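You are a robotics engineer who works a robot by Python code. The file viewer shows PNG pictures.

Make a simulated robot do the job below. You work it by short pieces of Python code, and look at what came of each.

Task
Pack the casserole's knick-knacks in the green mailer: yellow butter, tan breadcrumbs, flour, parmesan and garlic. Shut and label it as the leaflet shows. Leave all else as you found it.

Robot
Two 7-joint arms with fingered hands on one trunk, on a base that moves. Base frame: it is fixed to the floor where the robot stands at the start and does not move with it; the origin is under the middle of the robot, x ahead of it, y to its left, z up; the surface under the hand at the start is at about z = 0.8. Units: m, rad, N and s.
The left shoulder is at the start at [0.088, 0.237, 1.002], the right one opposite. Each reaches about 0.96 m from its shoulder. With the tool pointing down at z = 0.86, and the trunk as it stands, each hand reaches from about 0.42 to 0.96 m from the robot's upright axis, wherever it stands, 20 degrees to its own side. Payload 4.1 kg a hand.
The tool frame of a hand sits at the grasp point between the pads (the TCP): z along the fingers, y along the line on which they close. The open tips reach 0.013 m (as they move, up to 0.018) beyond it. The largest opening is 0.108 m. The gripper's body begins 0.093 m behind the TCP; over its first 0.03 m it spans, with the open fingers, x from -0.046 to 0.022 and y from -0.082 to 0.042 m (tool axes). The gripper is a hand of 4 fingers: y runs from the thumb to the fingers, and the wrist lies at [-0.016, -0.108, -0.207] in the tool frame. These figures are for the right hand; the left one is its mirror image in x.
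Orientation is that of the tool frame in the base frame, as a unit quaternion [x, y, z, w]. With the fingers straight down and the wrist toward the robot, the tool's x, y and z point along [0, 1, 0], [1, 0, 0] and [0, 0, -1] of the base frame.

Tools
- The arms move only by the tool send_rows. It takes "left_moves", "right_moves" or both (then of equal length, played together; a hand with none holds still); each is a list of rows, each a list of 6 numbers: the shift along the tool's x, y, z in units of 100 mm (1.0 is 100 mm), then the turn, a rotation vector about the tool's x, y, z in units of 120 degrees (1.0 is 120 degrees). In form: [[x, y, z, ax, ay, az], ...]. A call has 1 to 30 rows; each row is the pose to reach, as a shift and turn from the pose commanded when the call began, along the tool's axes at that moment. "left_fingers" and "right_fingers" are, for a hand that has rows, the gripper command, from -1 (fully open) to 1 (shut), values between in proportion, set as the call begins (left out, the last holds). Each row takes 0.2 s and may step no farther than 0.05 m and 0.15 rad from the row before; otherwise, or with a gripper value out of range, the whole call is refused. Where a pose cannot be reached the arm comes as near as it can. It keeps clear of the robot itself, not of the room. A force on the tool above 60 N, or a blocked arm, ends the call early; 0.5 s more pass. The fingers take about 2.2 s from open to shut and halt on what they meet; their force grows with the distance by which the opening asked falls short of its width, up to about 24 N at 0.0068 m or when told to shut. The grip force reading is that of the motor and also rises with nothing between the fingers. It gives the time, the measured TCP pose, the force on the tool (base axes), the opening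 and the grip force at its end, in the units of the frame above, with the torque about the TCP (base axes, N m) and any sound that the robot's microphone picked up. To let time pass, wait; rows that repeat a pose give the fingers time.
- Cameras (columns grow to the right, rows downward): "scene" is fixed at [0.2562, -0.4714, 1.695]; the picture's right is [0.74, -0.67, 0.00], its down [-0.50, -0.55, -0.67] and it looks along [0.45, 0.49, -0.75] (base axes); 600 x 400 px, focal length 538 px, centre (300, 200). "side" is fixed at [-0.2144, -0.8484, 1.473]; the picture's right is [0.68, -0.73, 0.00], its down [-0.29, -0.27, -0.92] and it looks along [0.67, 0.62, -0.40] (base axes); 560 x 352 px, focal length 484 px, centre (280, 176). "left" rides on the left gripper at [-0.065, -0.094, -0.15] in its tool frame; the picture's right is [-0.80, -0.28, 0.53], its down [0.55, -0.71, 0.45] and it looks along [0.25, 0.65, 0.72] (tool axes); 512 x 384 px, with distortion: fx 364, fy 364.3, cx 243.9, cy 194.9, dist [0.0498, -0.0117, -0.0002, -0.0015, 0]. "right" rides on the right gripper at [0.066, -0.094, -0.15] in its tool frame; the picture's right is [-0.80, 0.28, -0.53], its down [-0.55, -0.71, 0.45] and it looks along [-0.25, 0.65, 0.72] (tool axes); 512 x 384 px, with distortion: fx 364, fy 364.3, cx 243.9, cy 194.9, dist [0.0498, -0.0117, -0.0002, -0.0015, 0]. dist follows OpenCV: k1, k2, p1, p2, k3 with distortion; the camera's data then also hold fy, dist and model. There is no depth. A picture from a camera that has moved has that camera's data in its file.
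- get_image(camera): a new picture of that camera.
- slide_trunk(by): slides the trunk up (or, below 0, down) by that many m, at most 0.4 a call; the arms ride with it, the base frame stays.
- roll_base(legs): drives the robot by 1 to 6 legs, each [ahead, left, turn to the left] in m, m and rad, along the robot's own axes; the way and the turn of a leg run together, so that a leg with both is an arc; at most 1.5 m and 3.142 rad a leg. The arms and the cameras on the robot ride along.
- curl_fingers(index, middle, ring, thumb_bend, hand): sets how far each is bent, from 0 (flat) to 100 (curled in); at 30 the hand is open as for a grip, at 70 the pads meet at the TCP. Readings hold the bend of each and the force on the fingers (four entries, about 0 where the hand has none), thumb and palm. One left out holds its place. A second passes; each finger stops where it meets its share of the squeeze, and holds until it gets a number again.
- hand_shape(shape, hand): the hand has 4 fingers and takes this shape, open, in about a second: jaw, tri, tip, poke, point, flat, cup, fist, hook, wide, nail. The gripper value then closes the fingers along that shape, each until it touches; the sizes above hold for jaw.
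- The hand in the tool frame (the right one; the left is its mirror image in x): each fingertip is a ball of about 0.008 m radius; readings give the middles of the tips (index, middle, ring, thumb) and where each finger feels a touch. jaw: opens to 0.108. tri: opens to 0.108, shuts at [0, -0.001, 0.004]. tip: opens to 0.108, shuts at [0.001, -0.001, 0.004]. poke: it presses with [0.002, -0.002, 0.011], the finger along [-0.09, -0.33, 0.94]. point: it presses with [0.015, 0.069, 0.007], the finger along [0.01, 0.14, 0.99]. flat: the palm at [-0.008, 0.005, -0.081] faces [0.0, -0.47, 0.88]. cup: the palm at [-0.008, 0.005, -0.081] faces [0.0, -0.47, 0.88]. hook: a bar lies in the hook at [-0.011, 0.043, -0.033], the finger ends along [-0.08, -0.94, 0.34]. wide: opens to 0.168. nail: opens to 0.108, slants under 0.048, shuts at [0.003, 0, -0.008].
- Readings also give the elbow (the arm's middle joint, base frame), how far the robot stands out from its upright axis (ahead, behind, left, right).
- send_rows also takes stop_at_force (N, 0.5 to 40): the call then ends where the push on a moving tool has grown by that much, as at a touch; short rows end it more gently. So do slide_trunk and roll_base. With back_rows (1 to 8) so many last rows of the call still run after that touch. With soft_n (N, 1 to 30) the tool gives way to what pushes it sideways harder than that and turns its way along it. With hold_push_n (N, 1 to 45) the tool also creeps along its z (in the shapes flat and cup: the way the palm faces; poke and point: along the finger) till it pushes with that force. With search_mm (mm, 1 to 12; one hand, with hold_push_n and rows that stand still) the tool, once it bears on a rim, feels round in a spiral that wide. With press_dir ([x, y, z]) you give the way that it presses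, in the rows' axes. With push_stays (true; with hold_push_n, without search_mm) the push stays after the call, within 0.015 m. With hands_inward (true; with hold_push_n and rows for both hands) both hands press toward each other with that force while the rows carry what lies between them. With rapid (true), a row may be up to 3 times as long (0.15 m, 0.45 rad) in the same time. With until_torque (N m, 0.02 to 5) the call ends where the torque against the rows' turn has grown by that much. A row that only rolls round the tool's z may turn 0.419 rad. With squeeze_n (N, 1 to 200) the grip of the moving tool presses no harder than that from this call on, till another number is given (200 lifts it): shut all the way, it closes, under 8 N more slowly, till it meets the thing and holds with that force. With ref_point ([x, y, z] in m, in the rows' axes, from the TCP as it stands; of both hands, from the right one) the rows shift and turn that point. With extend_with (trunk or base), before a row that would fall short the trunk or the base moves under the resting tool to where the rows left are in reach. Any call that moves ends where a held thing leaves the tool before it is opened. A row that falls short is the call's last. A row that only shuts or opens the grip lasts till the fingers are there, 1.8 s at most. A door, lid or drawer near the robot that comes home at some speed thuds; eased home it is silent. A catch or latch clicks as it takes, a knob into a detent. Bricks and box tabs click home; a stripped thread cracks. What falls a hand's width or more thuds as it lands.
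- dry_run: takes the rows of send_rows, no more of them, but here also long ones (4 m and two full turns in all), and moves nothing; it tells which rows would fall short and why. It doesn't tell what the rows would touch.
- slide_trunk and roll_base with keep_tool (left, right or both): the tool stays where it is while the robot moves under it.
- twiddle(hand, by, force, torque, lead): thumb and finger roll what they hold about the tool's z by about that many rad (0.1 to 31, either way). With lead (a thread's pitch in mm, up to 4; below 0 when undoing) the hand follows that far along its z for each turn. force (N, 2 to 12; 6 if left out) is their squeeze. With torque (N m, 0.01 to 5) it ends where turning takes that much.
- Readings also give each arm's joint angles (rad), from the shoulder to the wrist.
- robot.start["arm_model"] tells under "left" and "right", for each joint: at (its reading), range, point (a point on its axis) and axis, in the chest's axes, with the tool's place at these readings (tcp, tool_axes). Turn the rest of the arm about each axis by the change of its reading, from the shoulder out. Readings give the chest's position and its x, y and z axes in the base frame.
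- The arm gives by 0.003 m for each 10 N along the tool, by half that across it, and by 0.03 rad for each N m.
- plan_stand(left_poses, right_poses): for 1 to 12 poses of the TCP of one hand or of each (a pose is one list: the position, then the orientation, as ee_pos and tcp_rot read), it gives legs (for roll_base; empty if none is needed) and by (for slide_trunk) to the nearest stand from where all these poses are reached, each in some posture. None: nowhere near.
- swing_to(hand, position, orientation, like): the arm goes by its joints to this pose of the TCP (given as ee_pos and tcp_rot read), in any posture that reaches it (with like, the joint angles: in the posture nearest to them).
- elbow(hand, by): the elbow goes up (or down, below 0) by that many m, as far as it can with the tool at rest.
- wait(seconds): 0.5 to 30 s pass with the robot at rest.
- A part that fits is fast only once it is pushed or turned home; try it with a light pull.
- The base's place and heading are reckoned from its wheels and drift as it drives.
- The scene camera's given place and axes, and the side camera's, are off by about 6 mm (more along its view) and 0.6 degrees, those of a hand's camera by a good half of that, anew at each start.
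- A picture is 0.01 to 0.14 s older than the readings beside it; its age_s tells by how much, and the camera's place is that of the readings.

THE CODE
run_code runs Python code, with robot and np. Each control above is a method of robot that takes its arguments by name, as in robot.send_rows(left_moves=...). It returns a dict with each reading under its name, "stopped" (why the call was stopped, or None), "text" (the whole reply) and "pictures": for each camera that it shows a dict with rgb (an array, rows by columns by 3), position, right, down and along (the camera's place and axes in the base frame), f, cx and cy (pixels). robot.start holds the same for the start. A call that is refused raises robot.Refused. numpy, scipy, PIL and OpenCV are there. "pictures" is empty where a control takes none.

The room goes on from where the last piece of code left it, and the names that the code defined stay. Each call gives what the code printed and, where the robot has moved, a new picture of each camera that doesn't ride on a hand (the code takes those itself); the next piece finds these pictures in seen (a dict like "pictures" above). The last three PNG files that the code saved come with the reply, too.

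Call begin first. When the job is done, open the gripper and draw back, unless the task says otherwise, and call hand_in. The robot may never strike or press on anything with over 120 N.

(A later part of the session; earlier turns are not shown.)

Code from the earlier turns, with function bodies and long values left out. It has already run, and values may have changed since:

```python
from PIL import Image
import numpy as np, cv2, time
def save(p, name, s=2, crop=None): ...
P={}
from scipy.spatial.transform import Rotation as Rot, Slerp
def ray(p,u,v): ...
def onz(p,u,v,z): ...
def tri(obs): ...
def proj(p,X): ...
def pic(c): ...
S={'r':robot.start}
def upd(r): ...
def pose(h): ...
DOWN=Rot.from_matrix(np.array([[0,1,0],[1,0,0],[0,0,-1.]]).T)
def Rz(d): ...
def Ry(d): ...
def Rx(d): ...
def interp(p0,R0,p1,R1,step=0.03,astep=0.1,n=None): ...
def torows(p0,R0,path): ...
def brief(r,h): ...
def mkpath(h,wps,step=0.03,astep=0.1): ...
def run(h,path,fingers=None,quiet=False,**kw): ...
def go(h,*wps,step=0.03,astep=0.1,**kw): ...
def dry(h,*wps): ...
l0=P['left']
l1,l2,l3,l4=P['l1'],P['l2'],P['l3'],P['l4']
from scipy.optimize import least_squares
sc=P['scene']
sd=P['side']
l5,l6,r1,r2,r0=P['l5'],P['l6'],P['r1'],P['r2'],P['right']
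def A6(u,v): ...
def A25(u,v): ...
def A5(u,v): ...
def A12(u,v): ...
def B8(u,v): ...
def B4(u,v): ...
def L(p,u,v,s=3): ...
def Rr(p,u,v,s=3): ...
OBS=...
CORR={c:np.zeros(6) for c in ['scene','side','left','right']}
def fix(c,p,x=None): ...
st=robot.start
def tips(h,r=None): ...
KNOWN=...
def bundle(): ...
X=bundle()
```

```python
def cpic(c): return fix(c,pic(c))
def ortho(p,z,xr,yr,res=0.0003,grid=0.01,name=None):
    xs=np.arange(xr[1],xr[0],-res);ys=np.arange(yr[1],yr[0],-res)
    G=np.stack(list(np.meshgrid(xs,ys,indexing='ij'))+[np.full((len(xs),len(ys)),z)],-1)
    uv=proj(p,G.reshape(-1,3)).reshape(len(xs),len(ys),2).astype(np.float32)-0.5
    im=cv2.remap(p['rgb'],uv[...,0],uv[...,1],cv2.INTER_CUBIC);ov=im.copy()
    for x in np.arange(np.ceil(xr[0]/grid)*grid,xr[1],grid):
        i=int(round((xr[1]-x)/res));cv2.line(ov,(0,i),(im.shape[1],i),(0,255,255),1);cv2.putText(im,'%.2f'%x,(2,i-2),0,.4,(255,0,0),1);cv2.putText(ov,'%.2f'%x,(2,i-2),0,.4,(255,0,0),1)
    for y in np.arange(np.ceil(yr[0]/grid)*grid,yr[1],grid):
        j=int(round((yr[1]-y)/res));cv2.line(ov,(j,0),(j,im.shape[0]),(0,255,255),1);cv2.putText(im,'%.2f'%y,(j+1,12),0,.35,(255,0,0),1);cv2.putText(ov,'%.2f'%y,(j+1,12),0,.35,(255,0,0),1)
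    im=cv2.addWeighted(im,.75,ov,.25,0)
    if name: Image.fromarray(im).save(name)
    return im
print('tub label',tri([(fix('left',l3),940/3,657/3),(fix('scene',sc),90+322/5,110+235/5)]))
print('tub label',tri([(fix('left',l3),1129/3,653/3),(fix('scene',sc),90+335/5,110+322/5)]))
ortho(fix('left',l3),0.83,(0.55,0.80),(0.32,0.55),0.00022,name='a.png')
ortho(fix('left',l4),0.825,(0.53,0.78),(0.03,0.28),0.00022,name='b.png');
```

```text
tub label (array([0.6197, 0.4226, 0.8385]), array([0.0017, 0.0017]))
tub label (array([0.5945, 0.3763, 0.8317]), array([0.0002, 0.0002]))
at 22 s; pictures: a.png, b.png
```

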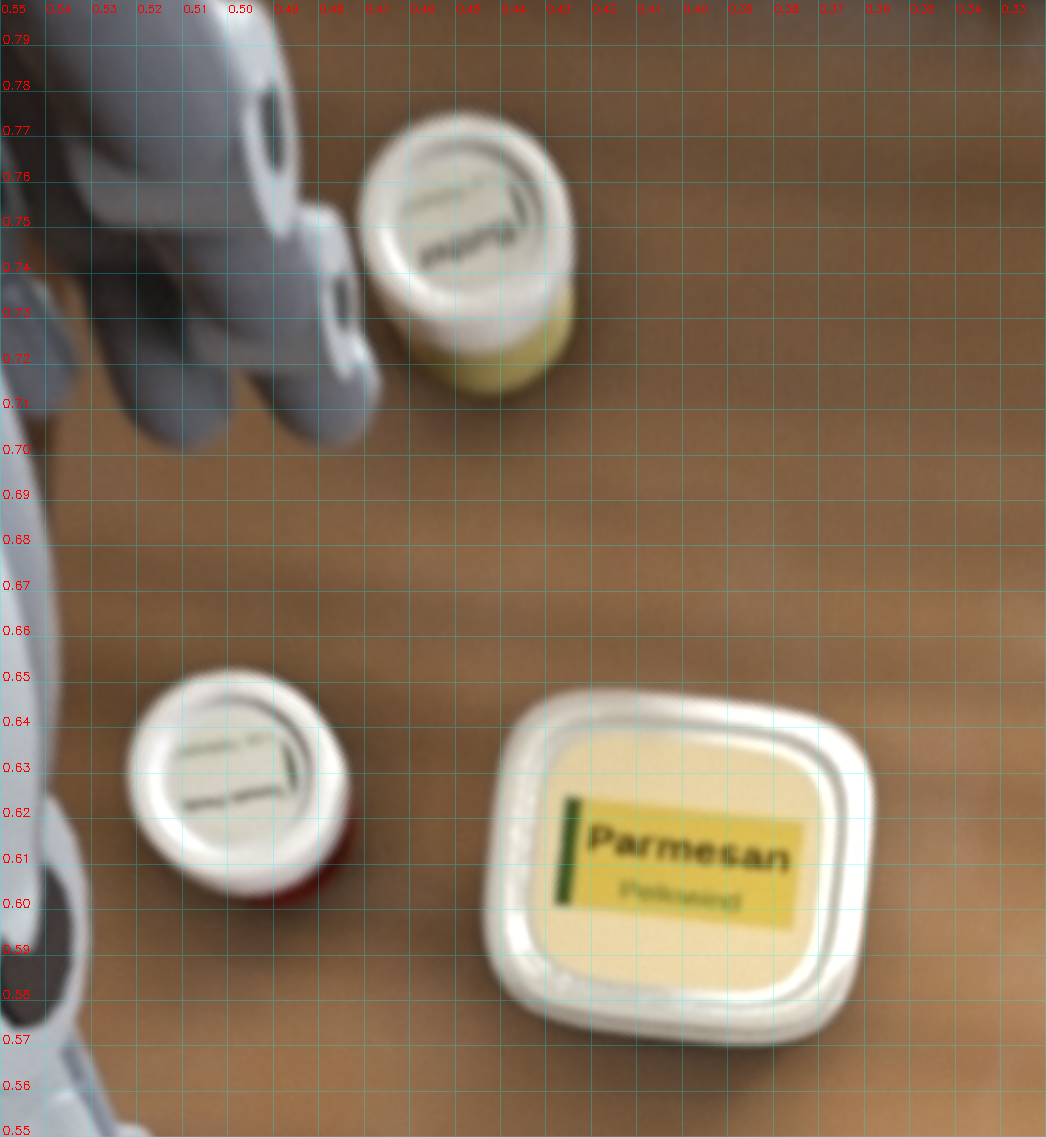

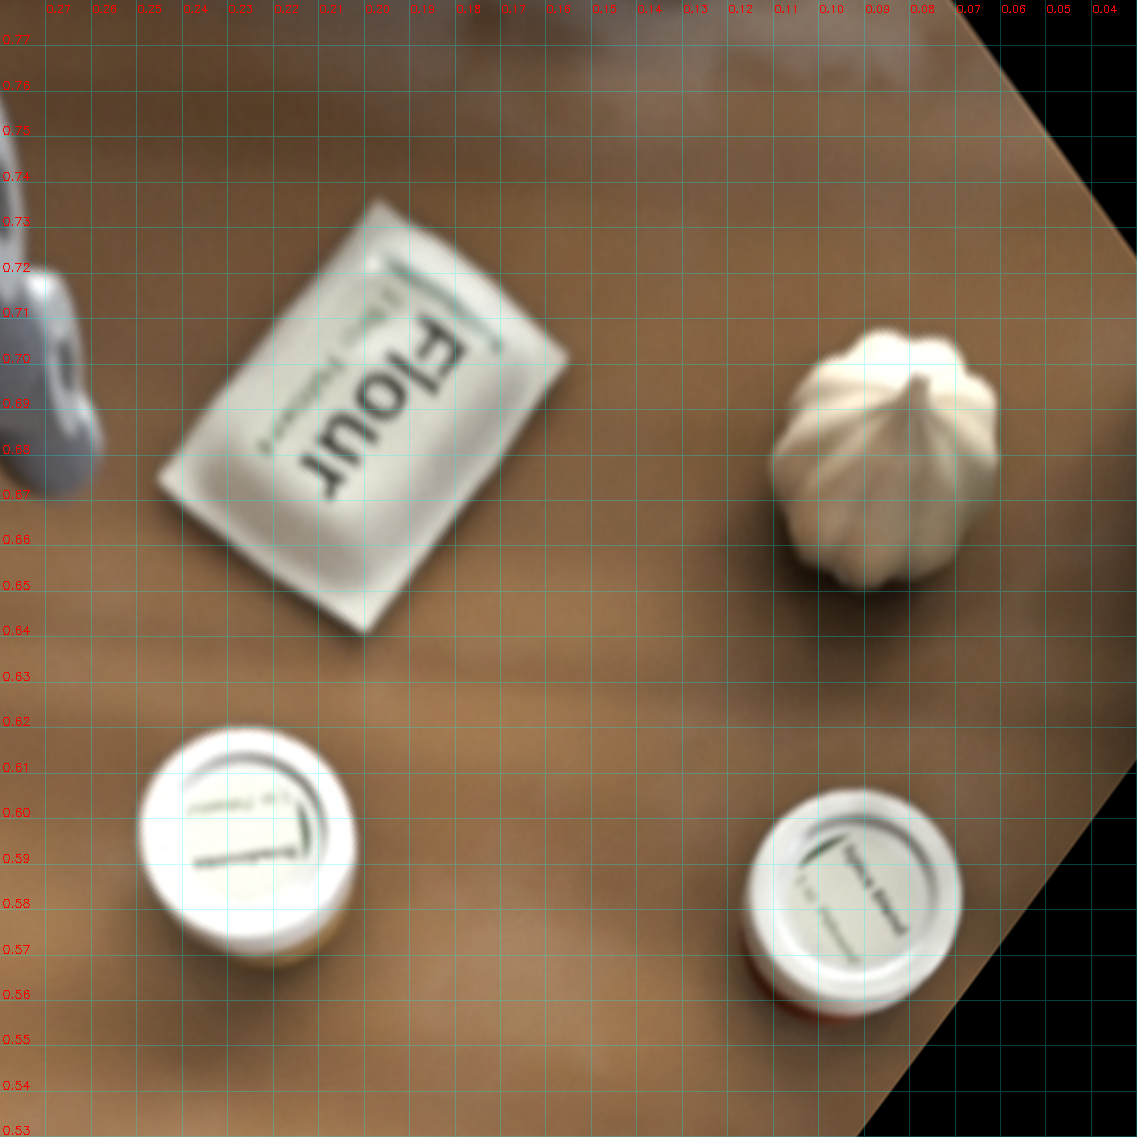

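```python
def H(yaw,roll=0,pitch=0): return Rz(yaw)*Rx(roll)*Ry(pitch)*DOWN
def brief(r,h):
    f=r.get(h+'_finger forces')
    print(h,'t%.1f'%r['time_s'],'stop:',r['stopped'],'pos',np.array(r[h+'_ee_pos']),'F',np.array(r[h+'_wrist_force']),'open',r[h+'_opening'],'g',r[h+'_grasp_force'],'ff',f)
    base=set(robot.start.keys())
    for l in r['text'].split('\n'):
        k=l.split(':')[0]
        if k not in base and l.strip() and not l.startswith('at '): print('   >',l)
def shape(h,s):
    r=upd(robot.hand_shape(shape=s,hand=h));print(np.array(r[h+'_fingertips']));return r
def grip(h,v,n=1,**kw):
    r=upd(robot.send_rows(**{h+'_moves':[[0]*6]*n,h+'_fingers':v},**kw));brief(r,h);return r
def ov(w): return float(np.clip(1-w/0.054,-1,1))
BOX={'c':np.array([0.6303,-0.1105,0.0]),'yaw':-4.6}
def B(a,b,z): return BOX['c']+Rz(BOX['yaw']).apply([a,b,z])
print(onz(fix('left',l1),808/3,930/3,0.803),onz(fix('left',l4),922/3,66/3,0.803))
shape('left','tri');grip('left',ov(0.07));print(np.array(S['r']['left_fingertips']),S['r']['left_bend'])
dry('left',([0.7526,0.4485,0.95],H(-45,12)),[0.7526,0.4485,0.82],[0.7526,0.4485,0.96],([0.62,0.2,0.96],H(-80,12)),(B(0,0.04,0.96),H(-95,12)),B(0.04,0.04,0.83))
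```

```text
[0.8514 0.5294 0.803 ] [0.8191 0.1116 0.803 ]
[[-0.01    0.0609  0.0039]
 [ 0.01    0.0619  0.0038]
 [ 0.0275 -0.0088 -0.0552]
 [ 0.0076 -0.0605  0.002 ]]
left t24.5 stop: None pos [0.5339 0.2518 0.9957] F [ 0.3  0.1 -0.6] open 0.0711 g 0.1 ff [0.0, 0.1, 0.0, 0.0, 0.1, 0.0]
   > left_mean force: [0.09, -0.07, -0.02]
   > right_mean force: [0.01, 0.22, 0.19]
   > left joints allow a turn about the tool's z of: [4.014, -2.443]
[[-0.009   0.0419  0.0035]
 [ 0.0098  0.0434  0.0035]
 [ 0.0269 -0.0084 -0.0603]
 [ 0.0041 -0.0428  0.0039]] [44.0, 44.0, 95.0, 44.0]
every row is in reach
left fingertips at the last pose, as now bent (base frame): [[0.661, -0.113, 0.824], [0.679, -0.116, 0.828], [0.687, -0.066, 0.894], [0.681, -0.03, 0.828]]
at 25 s; pictures: scene, side
```

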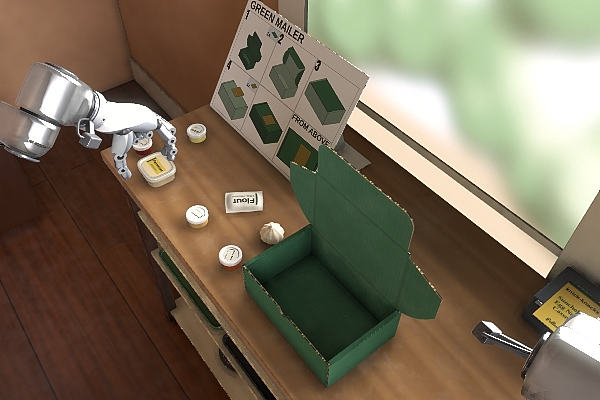

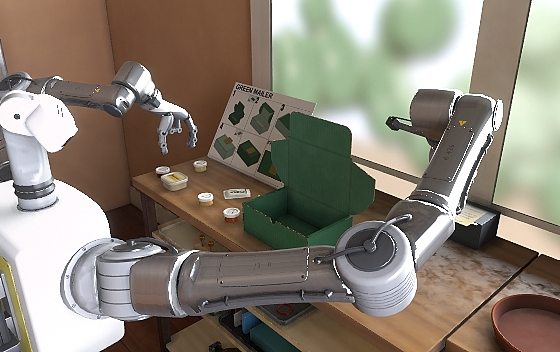

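```python
def mark(p,pts,name,s=2,crop=None,col=(255,0,0)):
    im=cv2.resize(p['rgb'],None,fx=s,fy=s,interpolation=cv2.INTER_CUBIC)
    for uv in np.atleast_2d(proj(p,np.array(pts))):
        cv2.circle(im,(int(uv[0]*s),int(uv[1]*s)),2,col,-1)
    if crop: im=im[int(crop[1]*s):int(crop[3]*s),int(crop[0]*s):int(crop[2]*s)]
    Image.fromarray(im).save(name)
def circ(c,r,n=16): return [np.array(c)+[r*np.cos(t),r*np.sin(t),0] for t in np.linspace(0,2*np.pi,n,endpoint=False)]
go('left',([0.7526,0.4485,0.93],H(-45,12)),[0.7526,0.4485,0.87])
mark(cpic('left'),circ([0.7526,0.4485,0.828],0.023),'a.png')
print(tips('left'),S['r']['left_joint angles'])
```

```text
left t27.9 stop: None pos [0.7511 0.45   0.87  ] F [-0.8  0.  -0.9] open 0.071 g 0.1 ff [0.1, 0.0, 0.0, 0.0, 0.0, 0.1]
   > left joints allow a turn about the tool's z of: [0.873, -3.316]
[[0.775  0.4147 0.8647]
 [0.7891 0.4266 0.8687]
 [0.7547 0.4656 0.9346]
 [0.7242 0.4837 0.867 ]] [1.337, 1.335, -1.187, 1.435, 1.796, -0.948, -0.489]
at 28 s; pictures: scene, side, a.png
```

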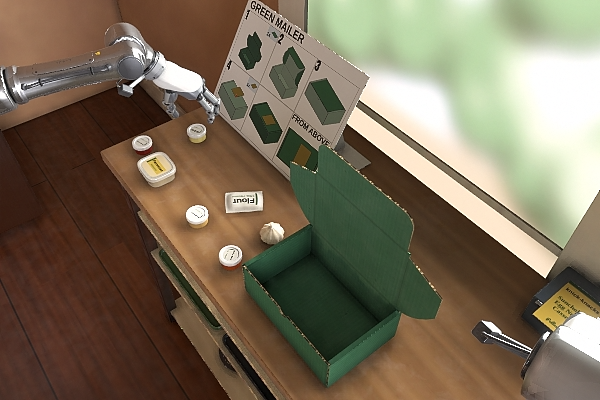

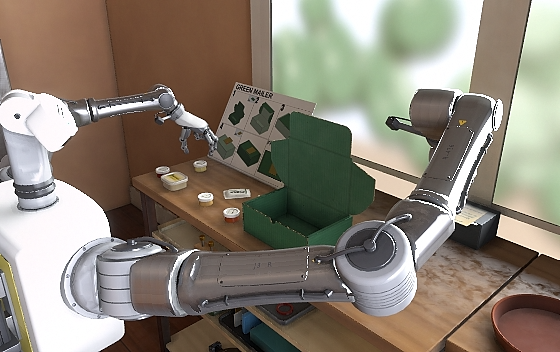

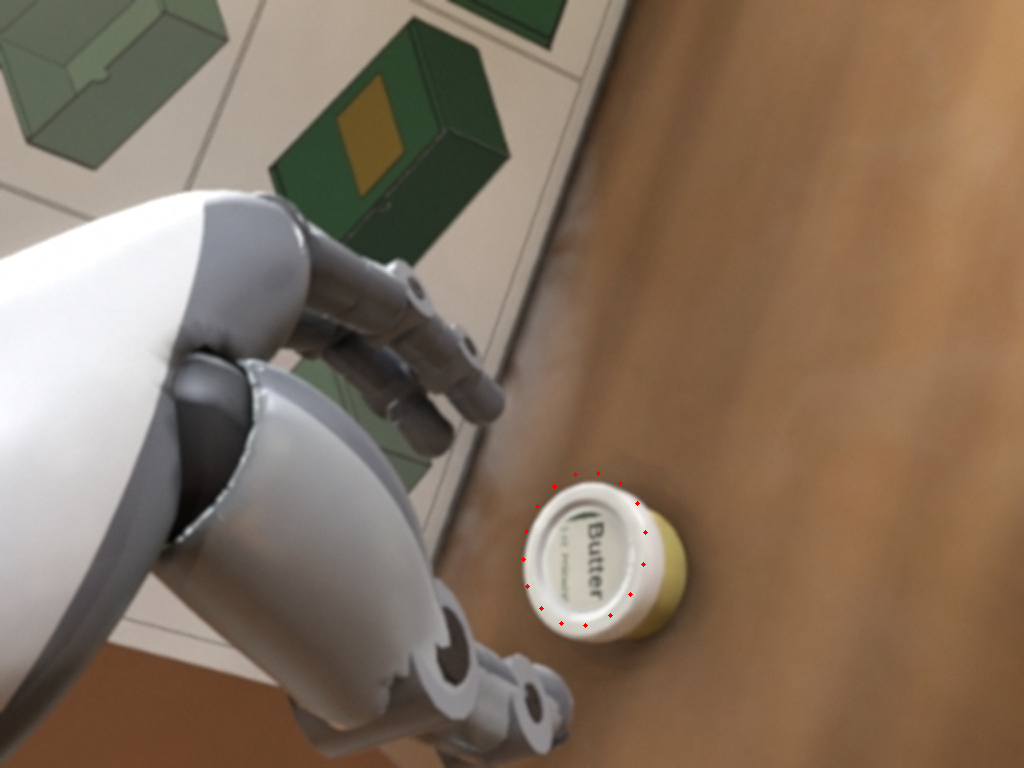

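```python
go('left',([0.7515,0.4505,0.84],H(-45,12)),[0.7515,0.4505,0.821],step=0.01,stop_at_force=4)
grip('left',1,n=3,squeeze_n=7)
print(np.array(S['r']['left_fingertips']))
save(pic('left'),'a.png')
go('left',[0.7515,0.4505,0.86],step=0.01)
save(pic('left'),'b.png')
```

```text
left t30.3 stop: None pos [0.7525 0.4515 0.8224] F [0.7 0.3 0.4] open 0.071 g 0.1 ff [0.0, 0.0, 0.0, 0.0, 0.1, 0.0]
   > left joints allow a turn about the tool's z of: [0.873, -3.316]
left t32.6 stop: None pos [0.7523 0.4516 0.8225] F [-0.2  0.1 -0.8] open 0.0403 g 7.3 ff [3.6, 3.1, 0.0, 0.0, 6.7, 0.0]
   > left_mean force: [0.03, 0.02, -0.1]
   > left_touch: [[-0.0083, 0.0205, 0.0035], [0.0076, 0.0205, 0.0041], -, [0.0013, -0.0264, 0.002]]
   > right_mean force: [0.02, 0.1, 0.09]
   > left joints allow a turn about the tool's z of: [0.873, -3.316]
[[-0.0112  0.0262  0.0045]
 [ 0.0086  0.0253  0.0034]
 [ 0.0264 -0.0063 -0.0685]
 [ 0.0023 -0.0322  0.0039]]
left t33.8 stop: None pos [0.7506 0.4508 0.8606] F [0.2 0.8 0.1] open 0.0408 g 6.9 ff [3.8, 3.0, 0.1, 0.0, 6.9, 0.1]
   > left_touch: [[-0.0085, 0.0206, 0.0022], [0.0065, 0.021, 0.0044], -, [0.0011, -0.0264, 0.0023]]
   > left joints allow a turn about the tool's z of: [0.873, -3.316]
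at 34 s; pictures: scene, side, a.png, b.png
```

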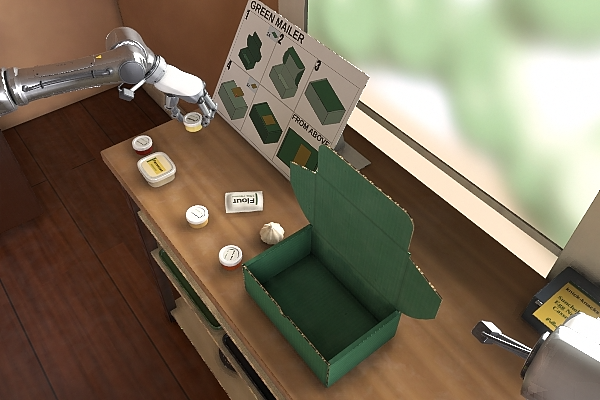

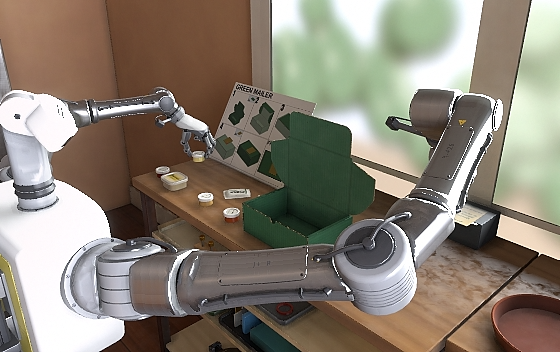

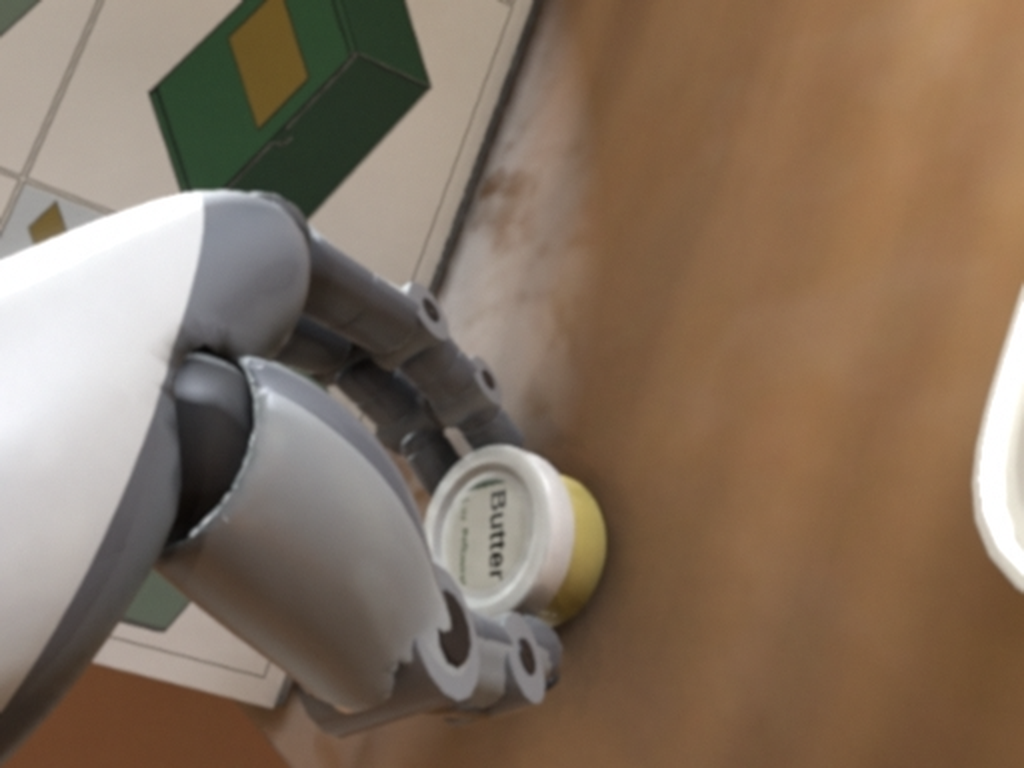

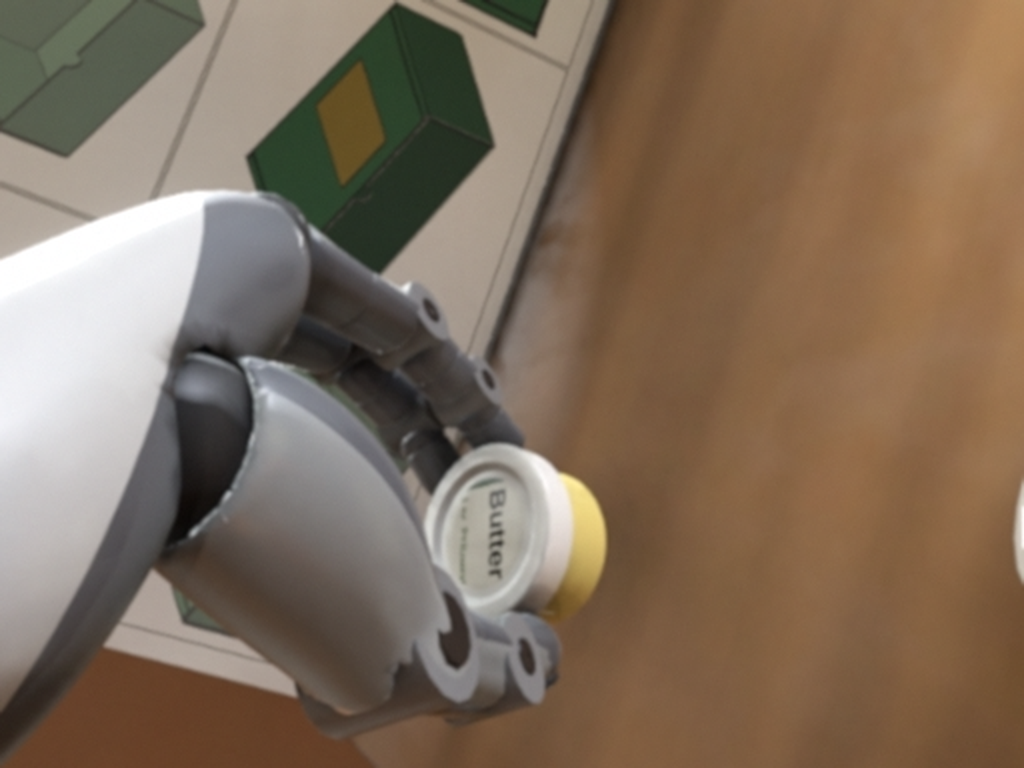

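```python
go('left',[0.73,0.44,0.94],([0.62,0.2,0.95],H(-80,12)),(B(0,0.035,0.95),H(-94.6,12)),step=0.025)
go('left',B(0.015,0.035,0.87),step=0.01,stop_at_force=3)
print(S['r']['left_joint angles'],S['r']['left_elbow'])
mark(cpic('left'),[X[k] for k in ['FLt','FRt','BRt','BLt','nL','nR']],'a.png')
save(pic('scene'),'b.png',4,(180,120,460,400))
```

```text
left t39.8 stop: None pos [ 0.6342 -0.0757  0.9479] F [ 0.6 -0.6 -0.8] open 0.0408 g 7.0 ff [3.4, 3.1, 0.0, 0.0, 6.7, 0.1]
   > left_touch: [[-0.0086, 0.0214, 0.002], [0.0062, 0.021, 0.0042], -, [0.0008, -0.0249, 0.0018]]
   > left joints allow a turn about the tool's z of: [2.618, -3.316]
left t43.5 stop: None pos [ 0.6474 -0.0795  0.8692] F [-0.3 -0.2 -1.2] open 0.0386 g 7.1 ff [4.2, 2.9, 0.1, 0.0, 7.0, 0.1]
   > left_touch: [[-0.0069, 0.0213, 0.0023], [0.0082, 0.0212, 0.0045], -, [0.0014, -0.0247, 0.0018]]
   > left joints allow a turn about the tool's z of: [2.618, -3.142]
[1.573, 0.667, -1.223, 1.696, 1.716, -0.948, -0.38] [0.4619, 0.3341, 1.0563]
at 44 s; pictures: scene, side, a.png, b.png
```

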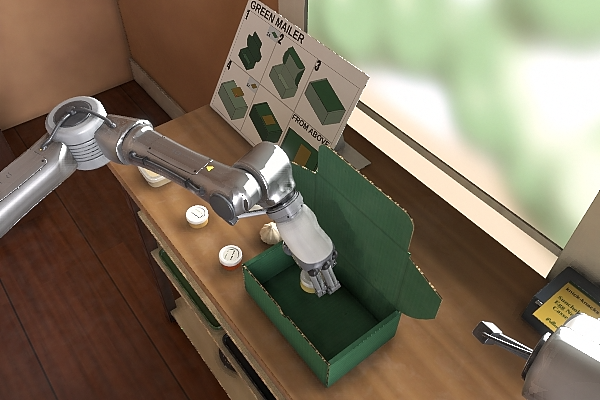

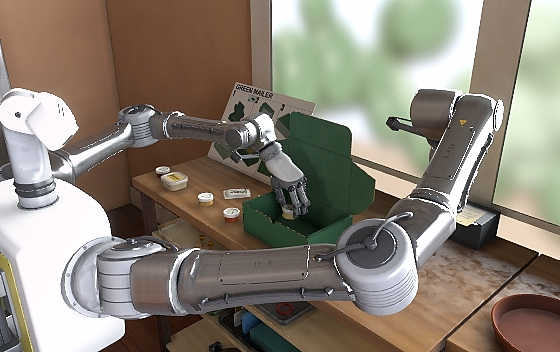

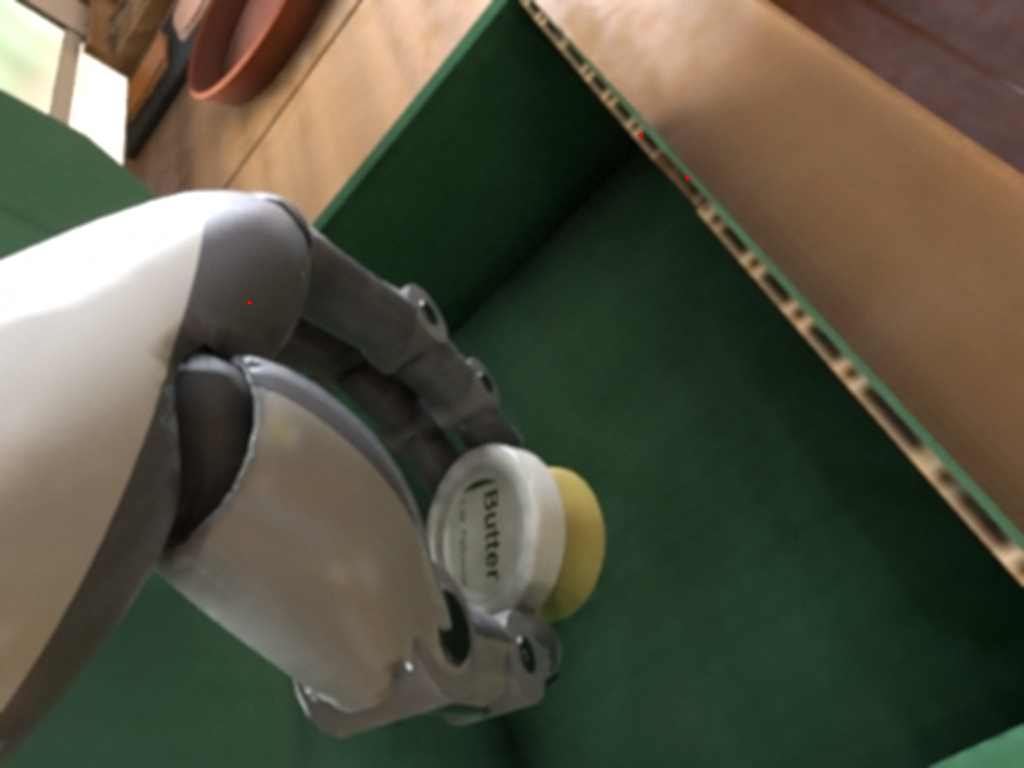

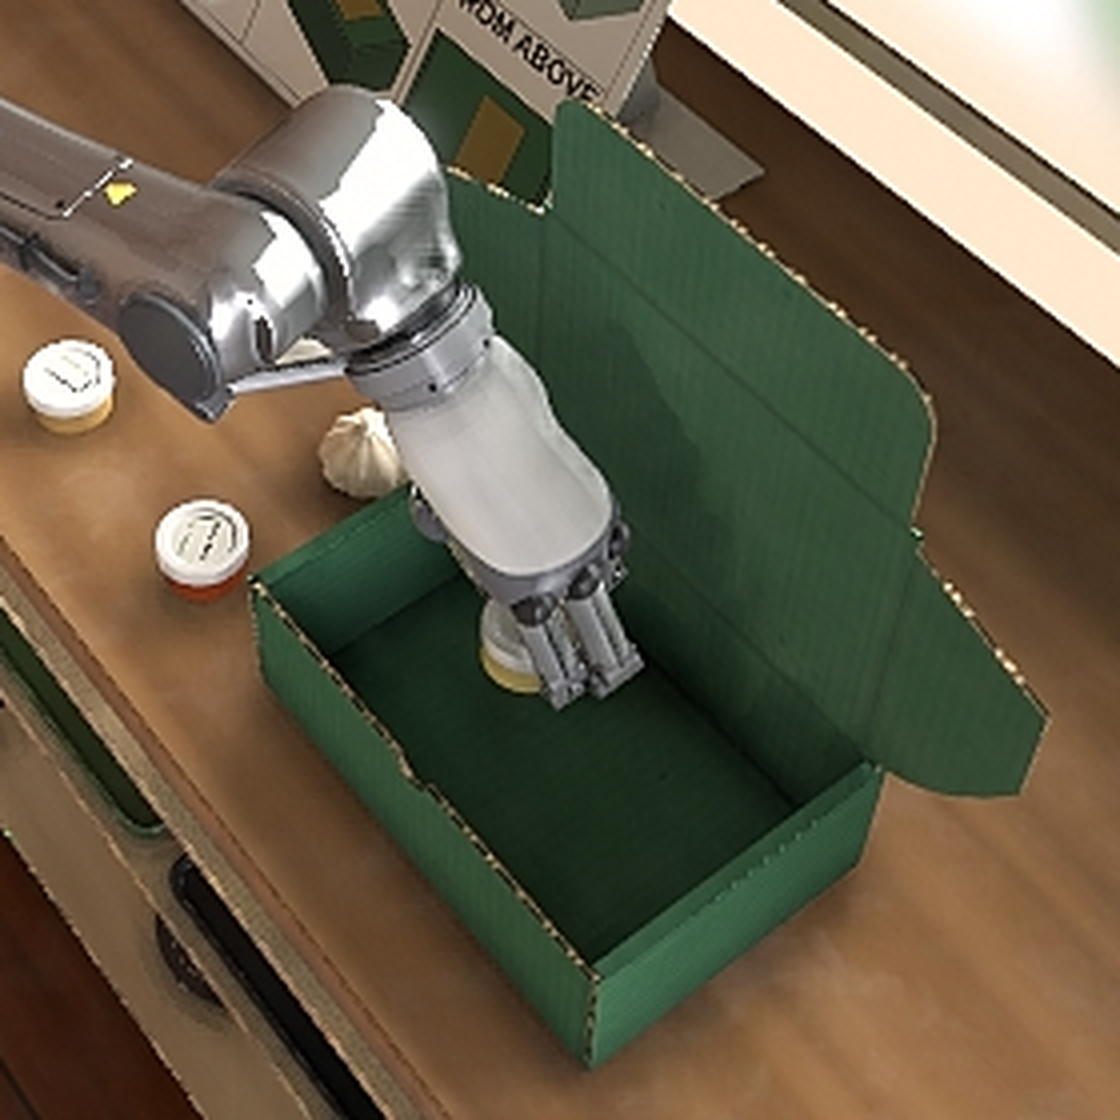

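```python
go('left',B(0.04,0.046,0.845),B(0.04,0.046,0.82),step=0.008,stop_at_force=2.5)
save(pic('left'),'a.png')
grip('left',ov(0.058),n=3)
save(pic('left'),'b.png')
```

```text
left t46.7 stop: stopped in row 9 (left hand): the force on the tool changed by as much as was asked; the commanded pose now lies on the row's line, as far along as the tool got pos [ 0.6734 -0.0668  0.8256] F [-0.9  0.4  0.5] open 0.0403 g 7.4 ff [3.8, 3.8, 0.0, 0.0, 7.0, 0.0]
   > left_touch: [[-0.0077, 0.0211, 0.0006], [0.0073, 0.0213, 0.0036], -, [0.0015, -0.0256, 0.0023]]
   > left joints allow a turn about the tool's z of: [2.443, -3.142]
   > stopped in row 9 (left hand): the force on the tool changed by as much as was asked; the commanded pose now lies on the row's line, as far along as the tool got
  !! off target 0.0057 m 0.003 rad
left t48.5 stop: None pos [ 0.6731 -0.0666  0.8259] F [ 0.   0.3 -0.2] open 0.0578 g 0.1 ff [0.0, 0.0, 0.1, 0.0, 0.1, 0.1]
   > left_mean force: [-0.26, 0.05, 0.34]
   > right_mean force: [0.02, 0.02, -0.04]
   > left joints allow a turn about the tool's z of: [2.443, -3.142]
at 49 s; pictures: scene, side, a.png, b.png
```

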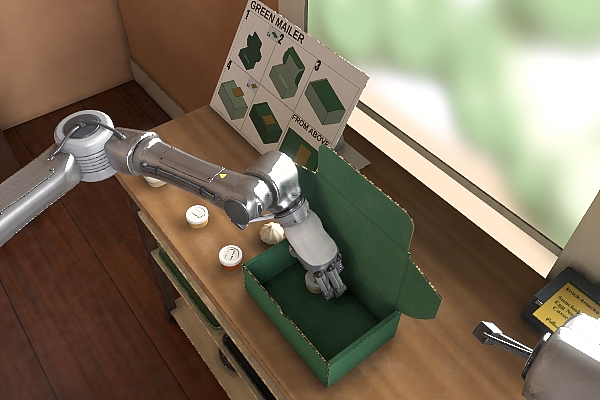

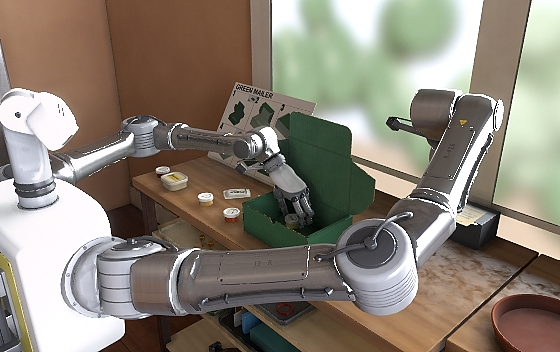

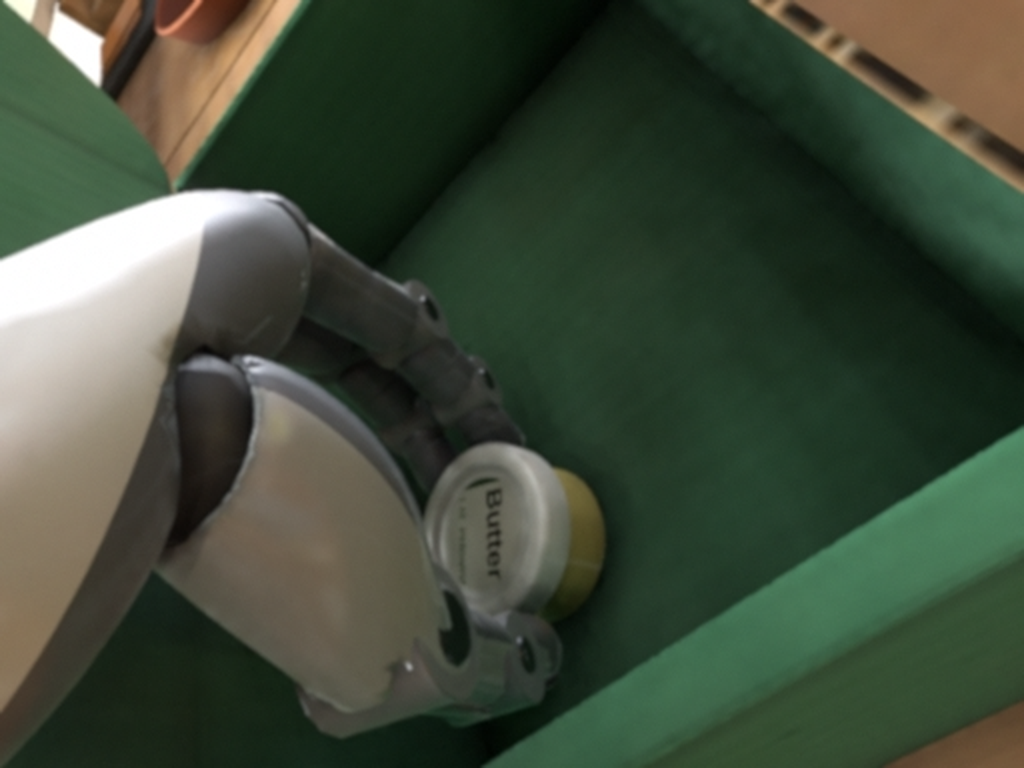

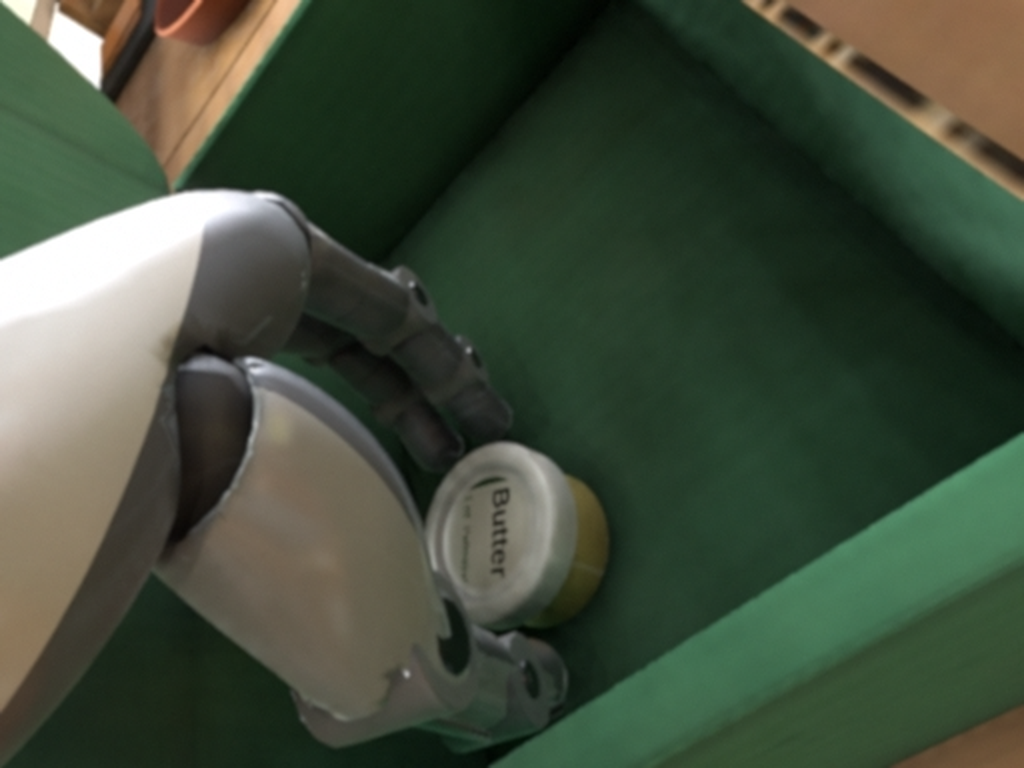

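```python
go('left',B(0.04,0.046,0.85),B(0.01,0.04,0.95),step=0.015)
go('left',([0.5954,0.2246,0.95],H(-70,3)),[0.5954,0.2246,0.87],fingers=ov(0.07))
mark(cpic('left'),circ([0.5954,0.2246,0.828],0.023),'a.png')
```

```text
left t50.7 stop: None pos [ 0.6417 -0.0721  0.9482] F [ 0.2  0.2 -0.8] open 0.0578 g 0.0 ff [0.1, 0.0, 0.1, 0.0, 0.0, 0.0]
   > left joints allow a turn about the tool's z of: [2.443, -3.491]
left t54.1 stop: None pos [0.5977 0.2252 0.8716] F [0.7 0.7 0.5] open 0.0699 g 0.0 ff [0.1, 0.1, 0.1, 0.0, 0.0, 0.0]
   > left joints allow a turn about the tool's z of: [2.967, -2.793]
at 54 s; pictures: scene, side, a.png
```

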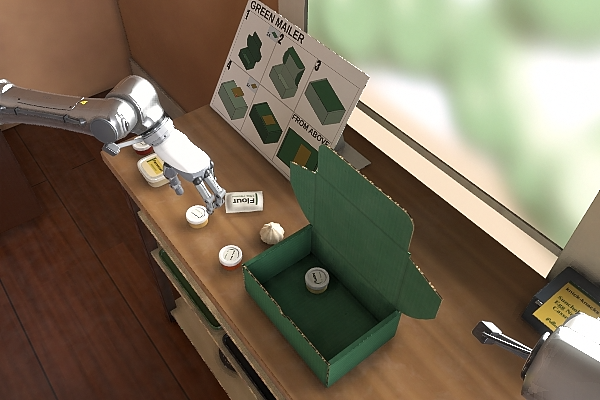

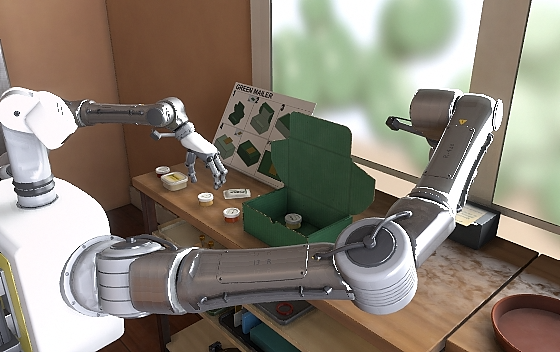

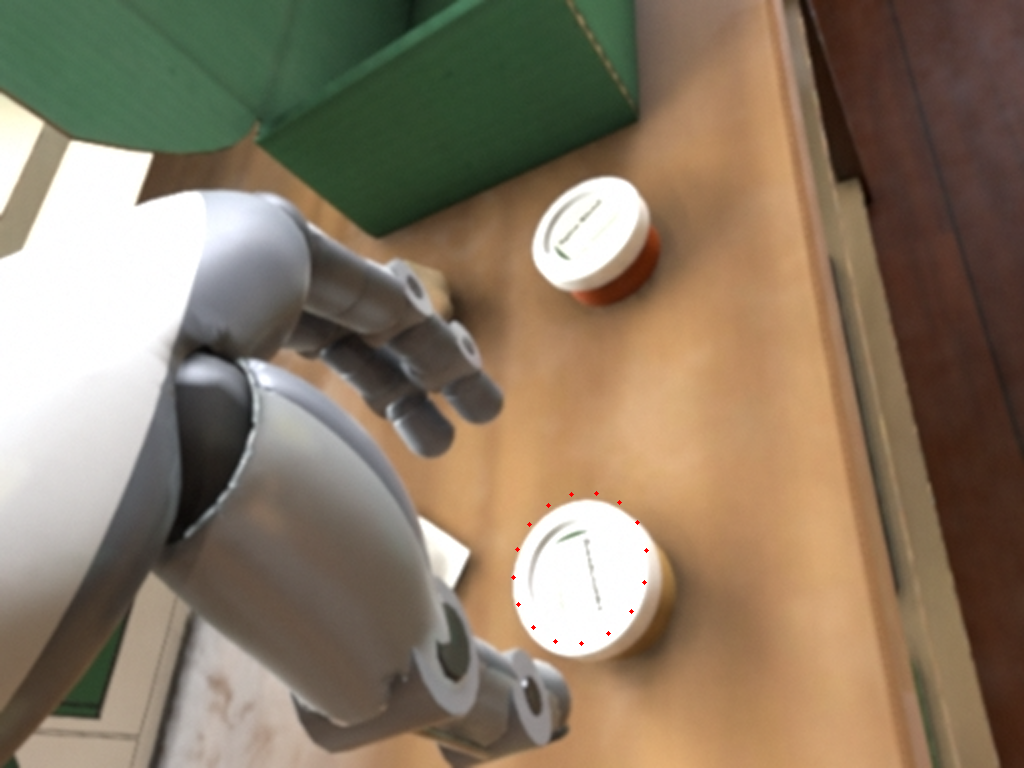

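```python
def toB(p): return Rz(-BOX['yaw']).apply(np.array(p)-BOX['c'])
print('butter in box',toB(onz(fix('scene',seen['scene']),317,277,0.831)))
go('left',([0.595,0.226,0.84],H(-70,3)),[0.595,0.226,0.8215],step=0.01,stop_at_force=4)
r=grip('left',1,n=3,squeeze_n=7)
r=go('left',[0.595,0.226,0.86],step=0.01)
save(pic('left'),'a.png')
if r['left_opening']>0.03 and r['left_grasp_force']>4:
    go('left',[0.6,0.22,0.95],(B(-0.01,0.04,0.95),H(-94.6,3)),B(-0.012,0.044,0.87),step=0.025)
    save(pic('left'),'b.png')
```

```text
butter in box [0.037  0.0483 0.831 ]
left t56.5 stop: None pos [0.5953 0.2268 0.8217] F [-0.1  0.2  0.2] open 0.0699 g 0.0 ff [0.1, 0.0, 0.0, 0.1, 0.0, 0.0]
   > left joints allow a turn about the tool's z of: [2.967, -2.793]
left t58.8 stop: None pos [0.5953 0.2267 0.8218] F [ 0.6 -0.1 -0.4] open 0.0409 g 7.0 ff [3.4, 3.8, 0.0, 0.0, 7.0, 0.1]
   > left_mean force: [-0.09, -0.12, 0.01]
   > left_touch: [[-0.0065, 0.0206, 0.003], [0.0077, 0.0216, 0.0047], -, [0.0028, -0.0252, 0.0029]]
   > right_mean force: [-0.06, -0.15, 0.04]
   > left joints allow a turn about the tool's z of: [2.967, -2.793]
left t60.1 stop: None pos [0.5942 0.2262 0.8603] F [ 0.8 -0.2  0.1] open 0.0408 g 6.5 ff [3.2, 3.9, 0.0, 0.0, 7.1, 0.0]
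   > left_touch: [[-0.0071, 0.0219, 0.0034], [0.0063, 0.022, 0.0042], -, [0.0019, -0.0252, 0.0024]]
   > left joints allow a turn about the tool's z of: [2.967, -2.793]
left t64.7 stop: None pos [ 0.6254 -0.0666  0.8673] F [0.4 0.3 0.1] open 0.0406 g 6.7 ff [2.5, 4.0, 0.1, 0.1, 7.1, 0.2]
   > left_touch: [[-0.0065, 0.0214, 0.002], [0.0078, 0.0212, 0.0023], -, [0.0027, -0.0245, 0.0026]]
   > left joints allow a turn about the tool's z of: [2.443, -3.491]
  !! off target 0.0045 m 0.005 rad
at 65 s; pictures: scene, side, a.png, b.png
```

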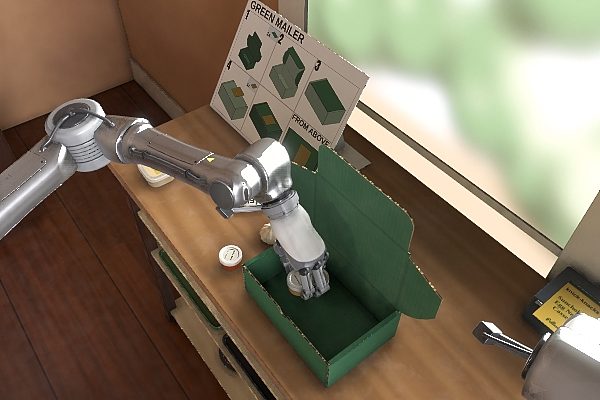

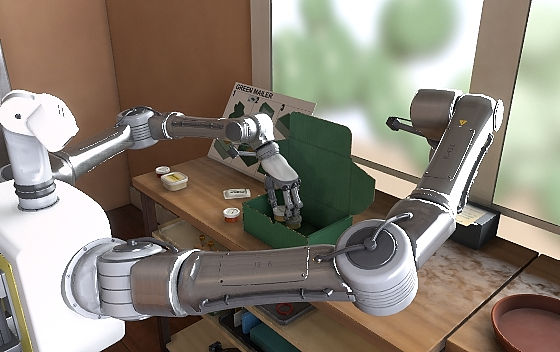

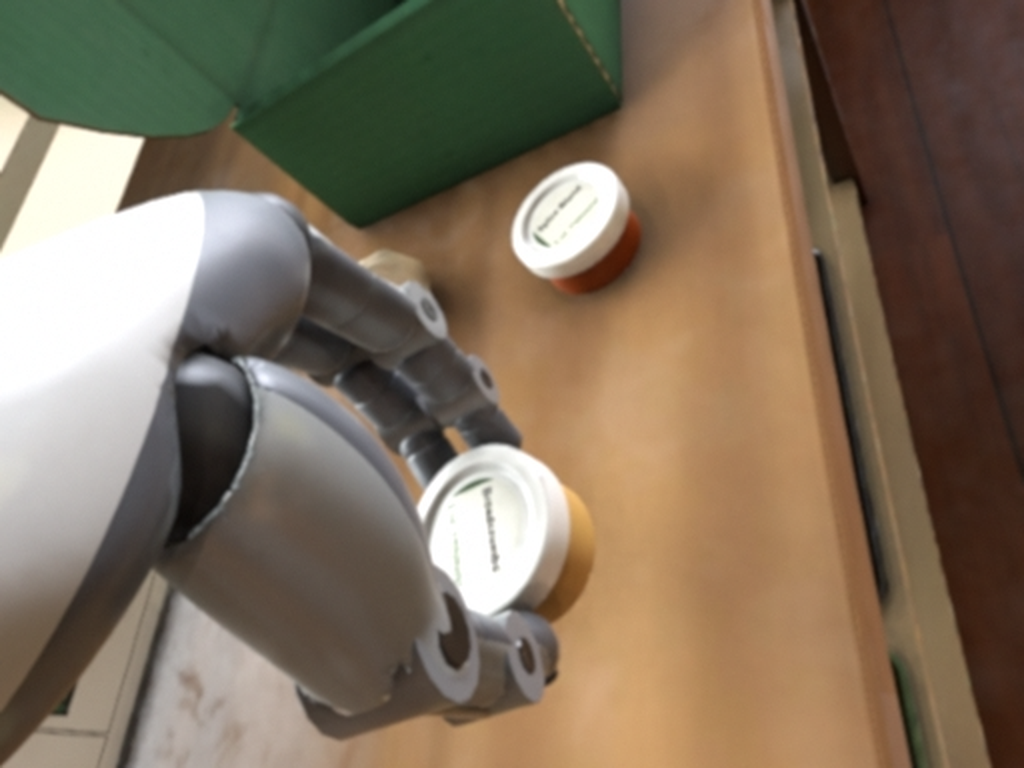

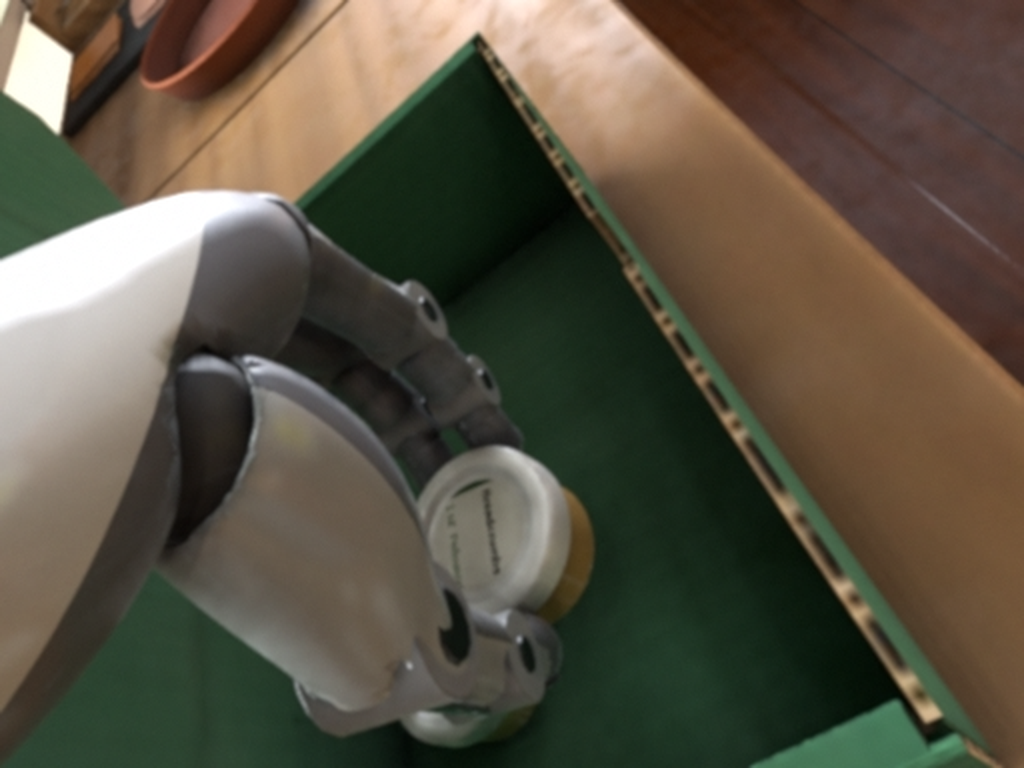

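```python
go('left',(B(-0.014,0.046,0.85),H(-94.6,3)),B(-0.014,0.046,0.827),step=0.008,stop_at_force=2.5)
go('left',B(0.0,0.046,0.827),B(0.0,0.046,0.822),step=0.004,stop_at_force=2.5)
grip('left',ov(0.06),n=3)
save(pic('left'),'a.png')
go('left',B(0.0,0.046,0.86),B(-0.005,0.04,0.95),step=0.015)
go('left',([0.66,0.24,0.95],H(-70)),([0.703,0.2007,0.90],H(-110)))
print(S['r']['left_joint angles'])
P['l7']=cpic('left');mark(P['l7'],[X[k] for k in ['f1','f2','f3','f4']],'b.png')
```

```text
left t66.8 stop: None pos [ 0.6167 -0.0636  0.8288] F [ 0.1  0.8 -0.1] open 0.0403 g 7.4 ff [2.8, 3.7, 0.0, 0.1, 6.9, 0.1]
   > left_touch: [[-0.0073, 0.0213, 0.0017], [0.0077, 0.0214, 0.0026], -, [0.0027, -0.0251, 0.0028]]
   > left joints allow a turn about the tool's z of: [2.618, -3.142]
left t68.6 stop: None pos [ 0.6333 -0.0636  0.8239] F [ 1.1 -0.7  1.5] open 0.0399 g 6.5 ff [2.6, 3.6, 0.1, 0.1, 6.5, 0.2]
   > left_touch: [[-0.0074, 0.0205, 0.0009], [0.0079, 0.021, 0.0021], -, [0.0028, -0.0253, 0.0036]]
   > left joints allow a turn about the tool's z of: [2.443, -3.665]
left t70.4 stop: None pos [ 0.6336 -0.0636  0.8219] F [-0.1 -0.8 -0.5] open 0.0608 g 0.1 ff [0.0, 0.0, 0.0, 0.0, 0.1, 0.0]
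   > left_mean force: [-0.08, -0.17, 0.51]
   > right_mean force: [0.02, 0.24, 0.05]
   > left joints allow a turn about the tool's z of: [2.443, -3.665]
left t72.8 stop: None pos [ 0.6308 -0.0709  0.9519] F [-1.2 -0.7 -0.3] open 0.0608 g 0.1 ff [0.0, 0.0, 0.1, 0.0, 0.1, 0.0]
   > left joints allow a turn about the tool's z of: [1.222, -3.665]
left t76.8 stop: None pos [0.7021 0.2019 0.8972] F [0.3 0.  0.3] open 0.0606 g 0.1 ff [0.1, 0.0, 0.0, 0.1, 0.1, 0.1]
   > left joints allow a turn about the tool's z of: [0.524, -4.538]
[1.45, 0.857, -0.963, 1.155, 2.138, -1.653, -1.211]
at 77 s; pictures: scene, side, a.png, b.png
```

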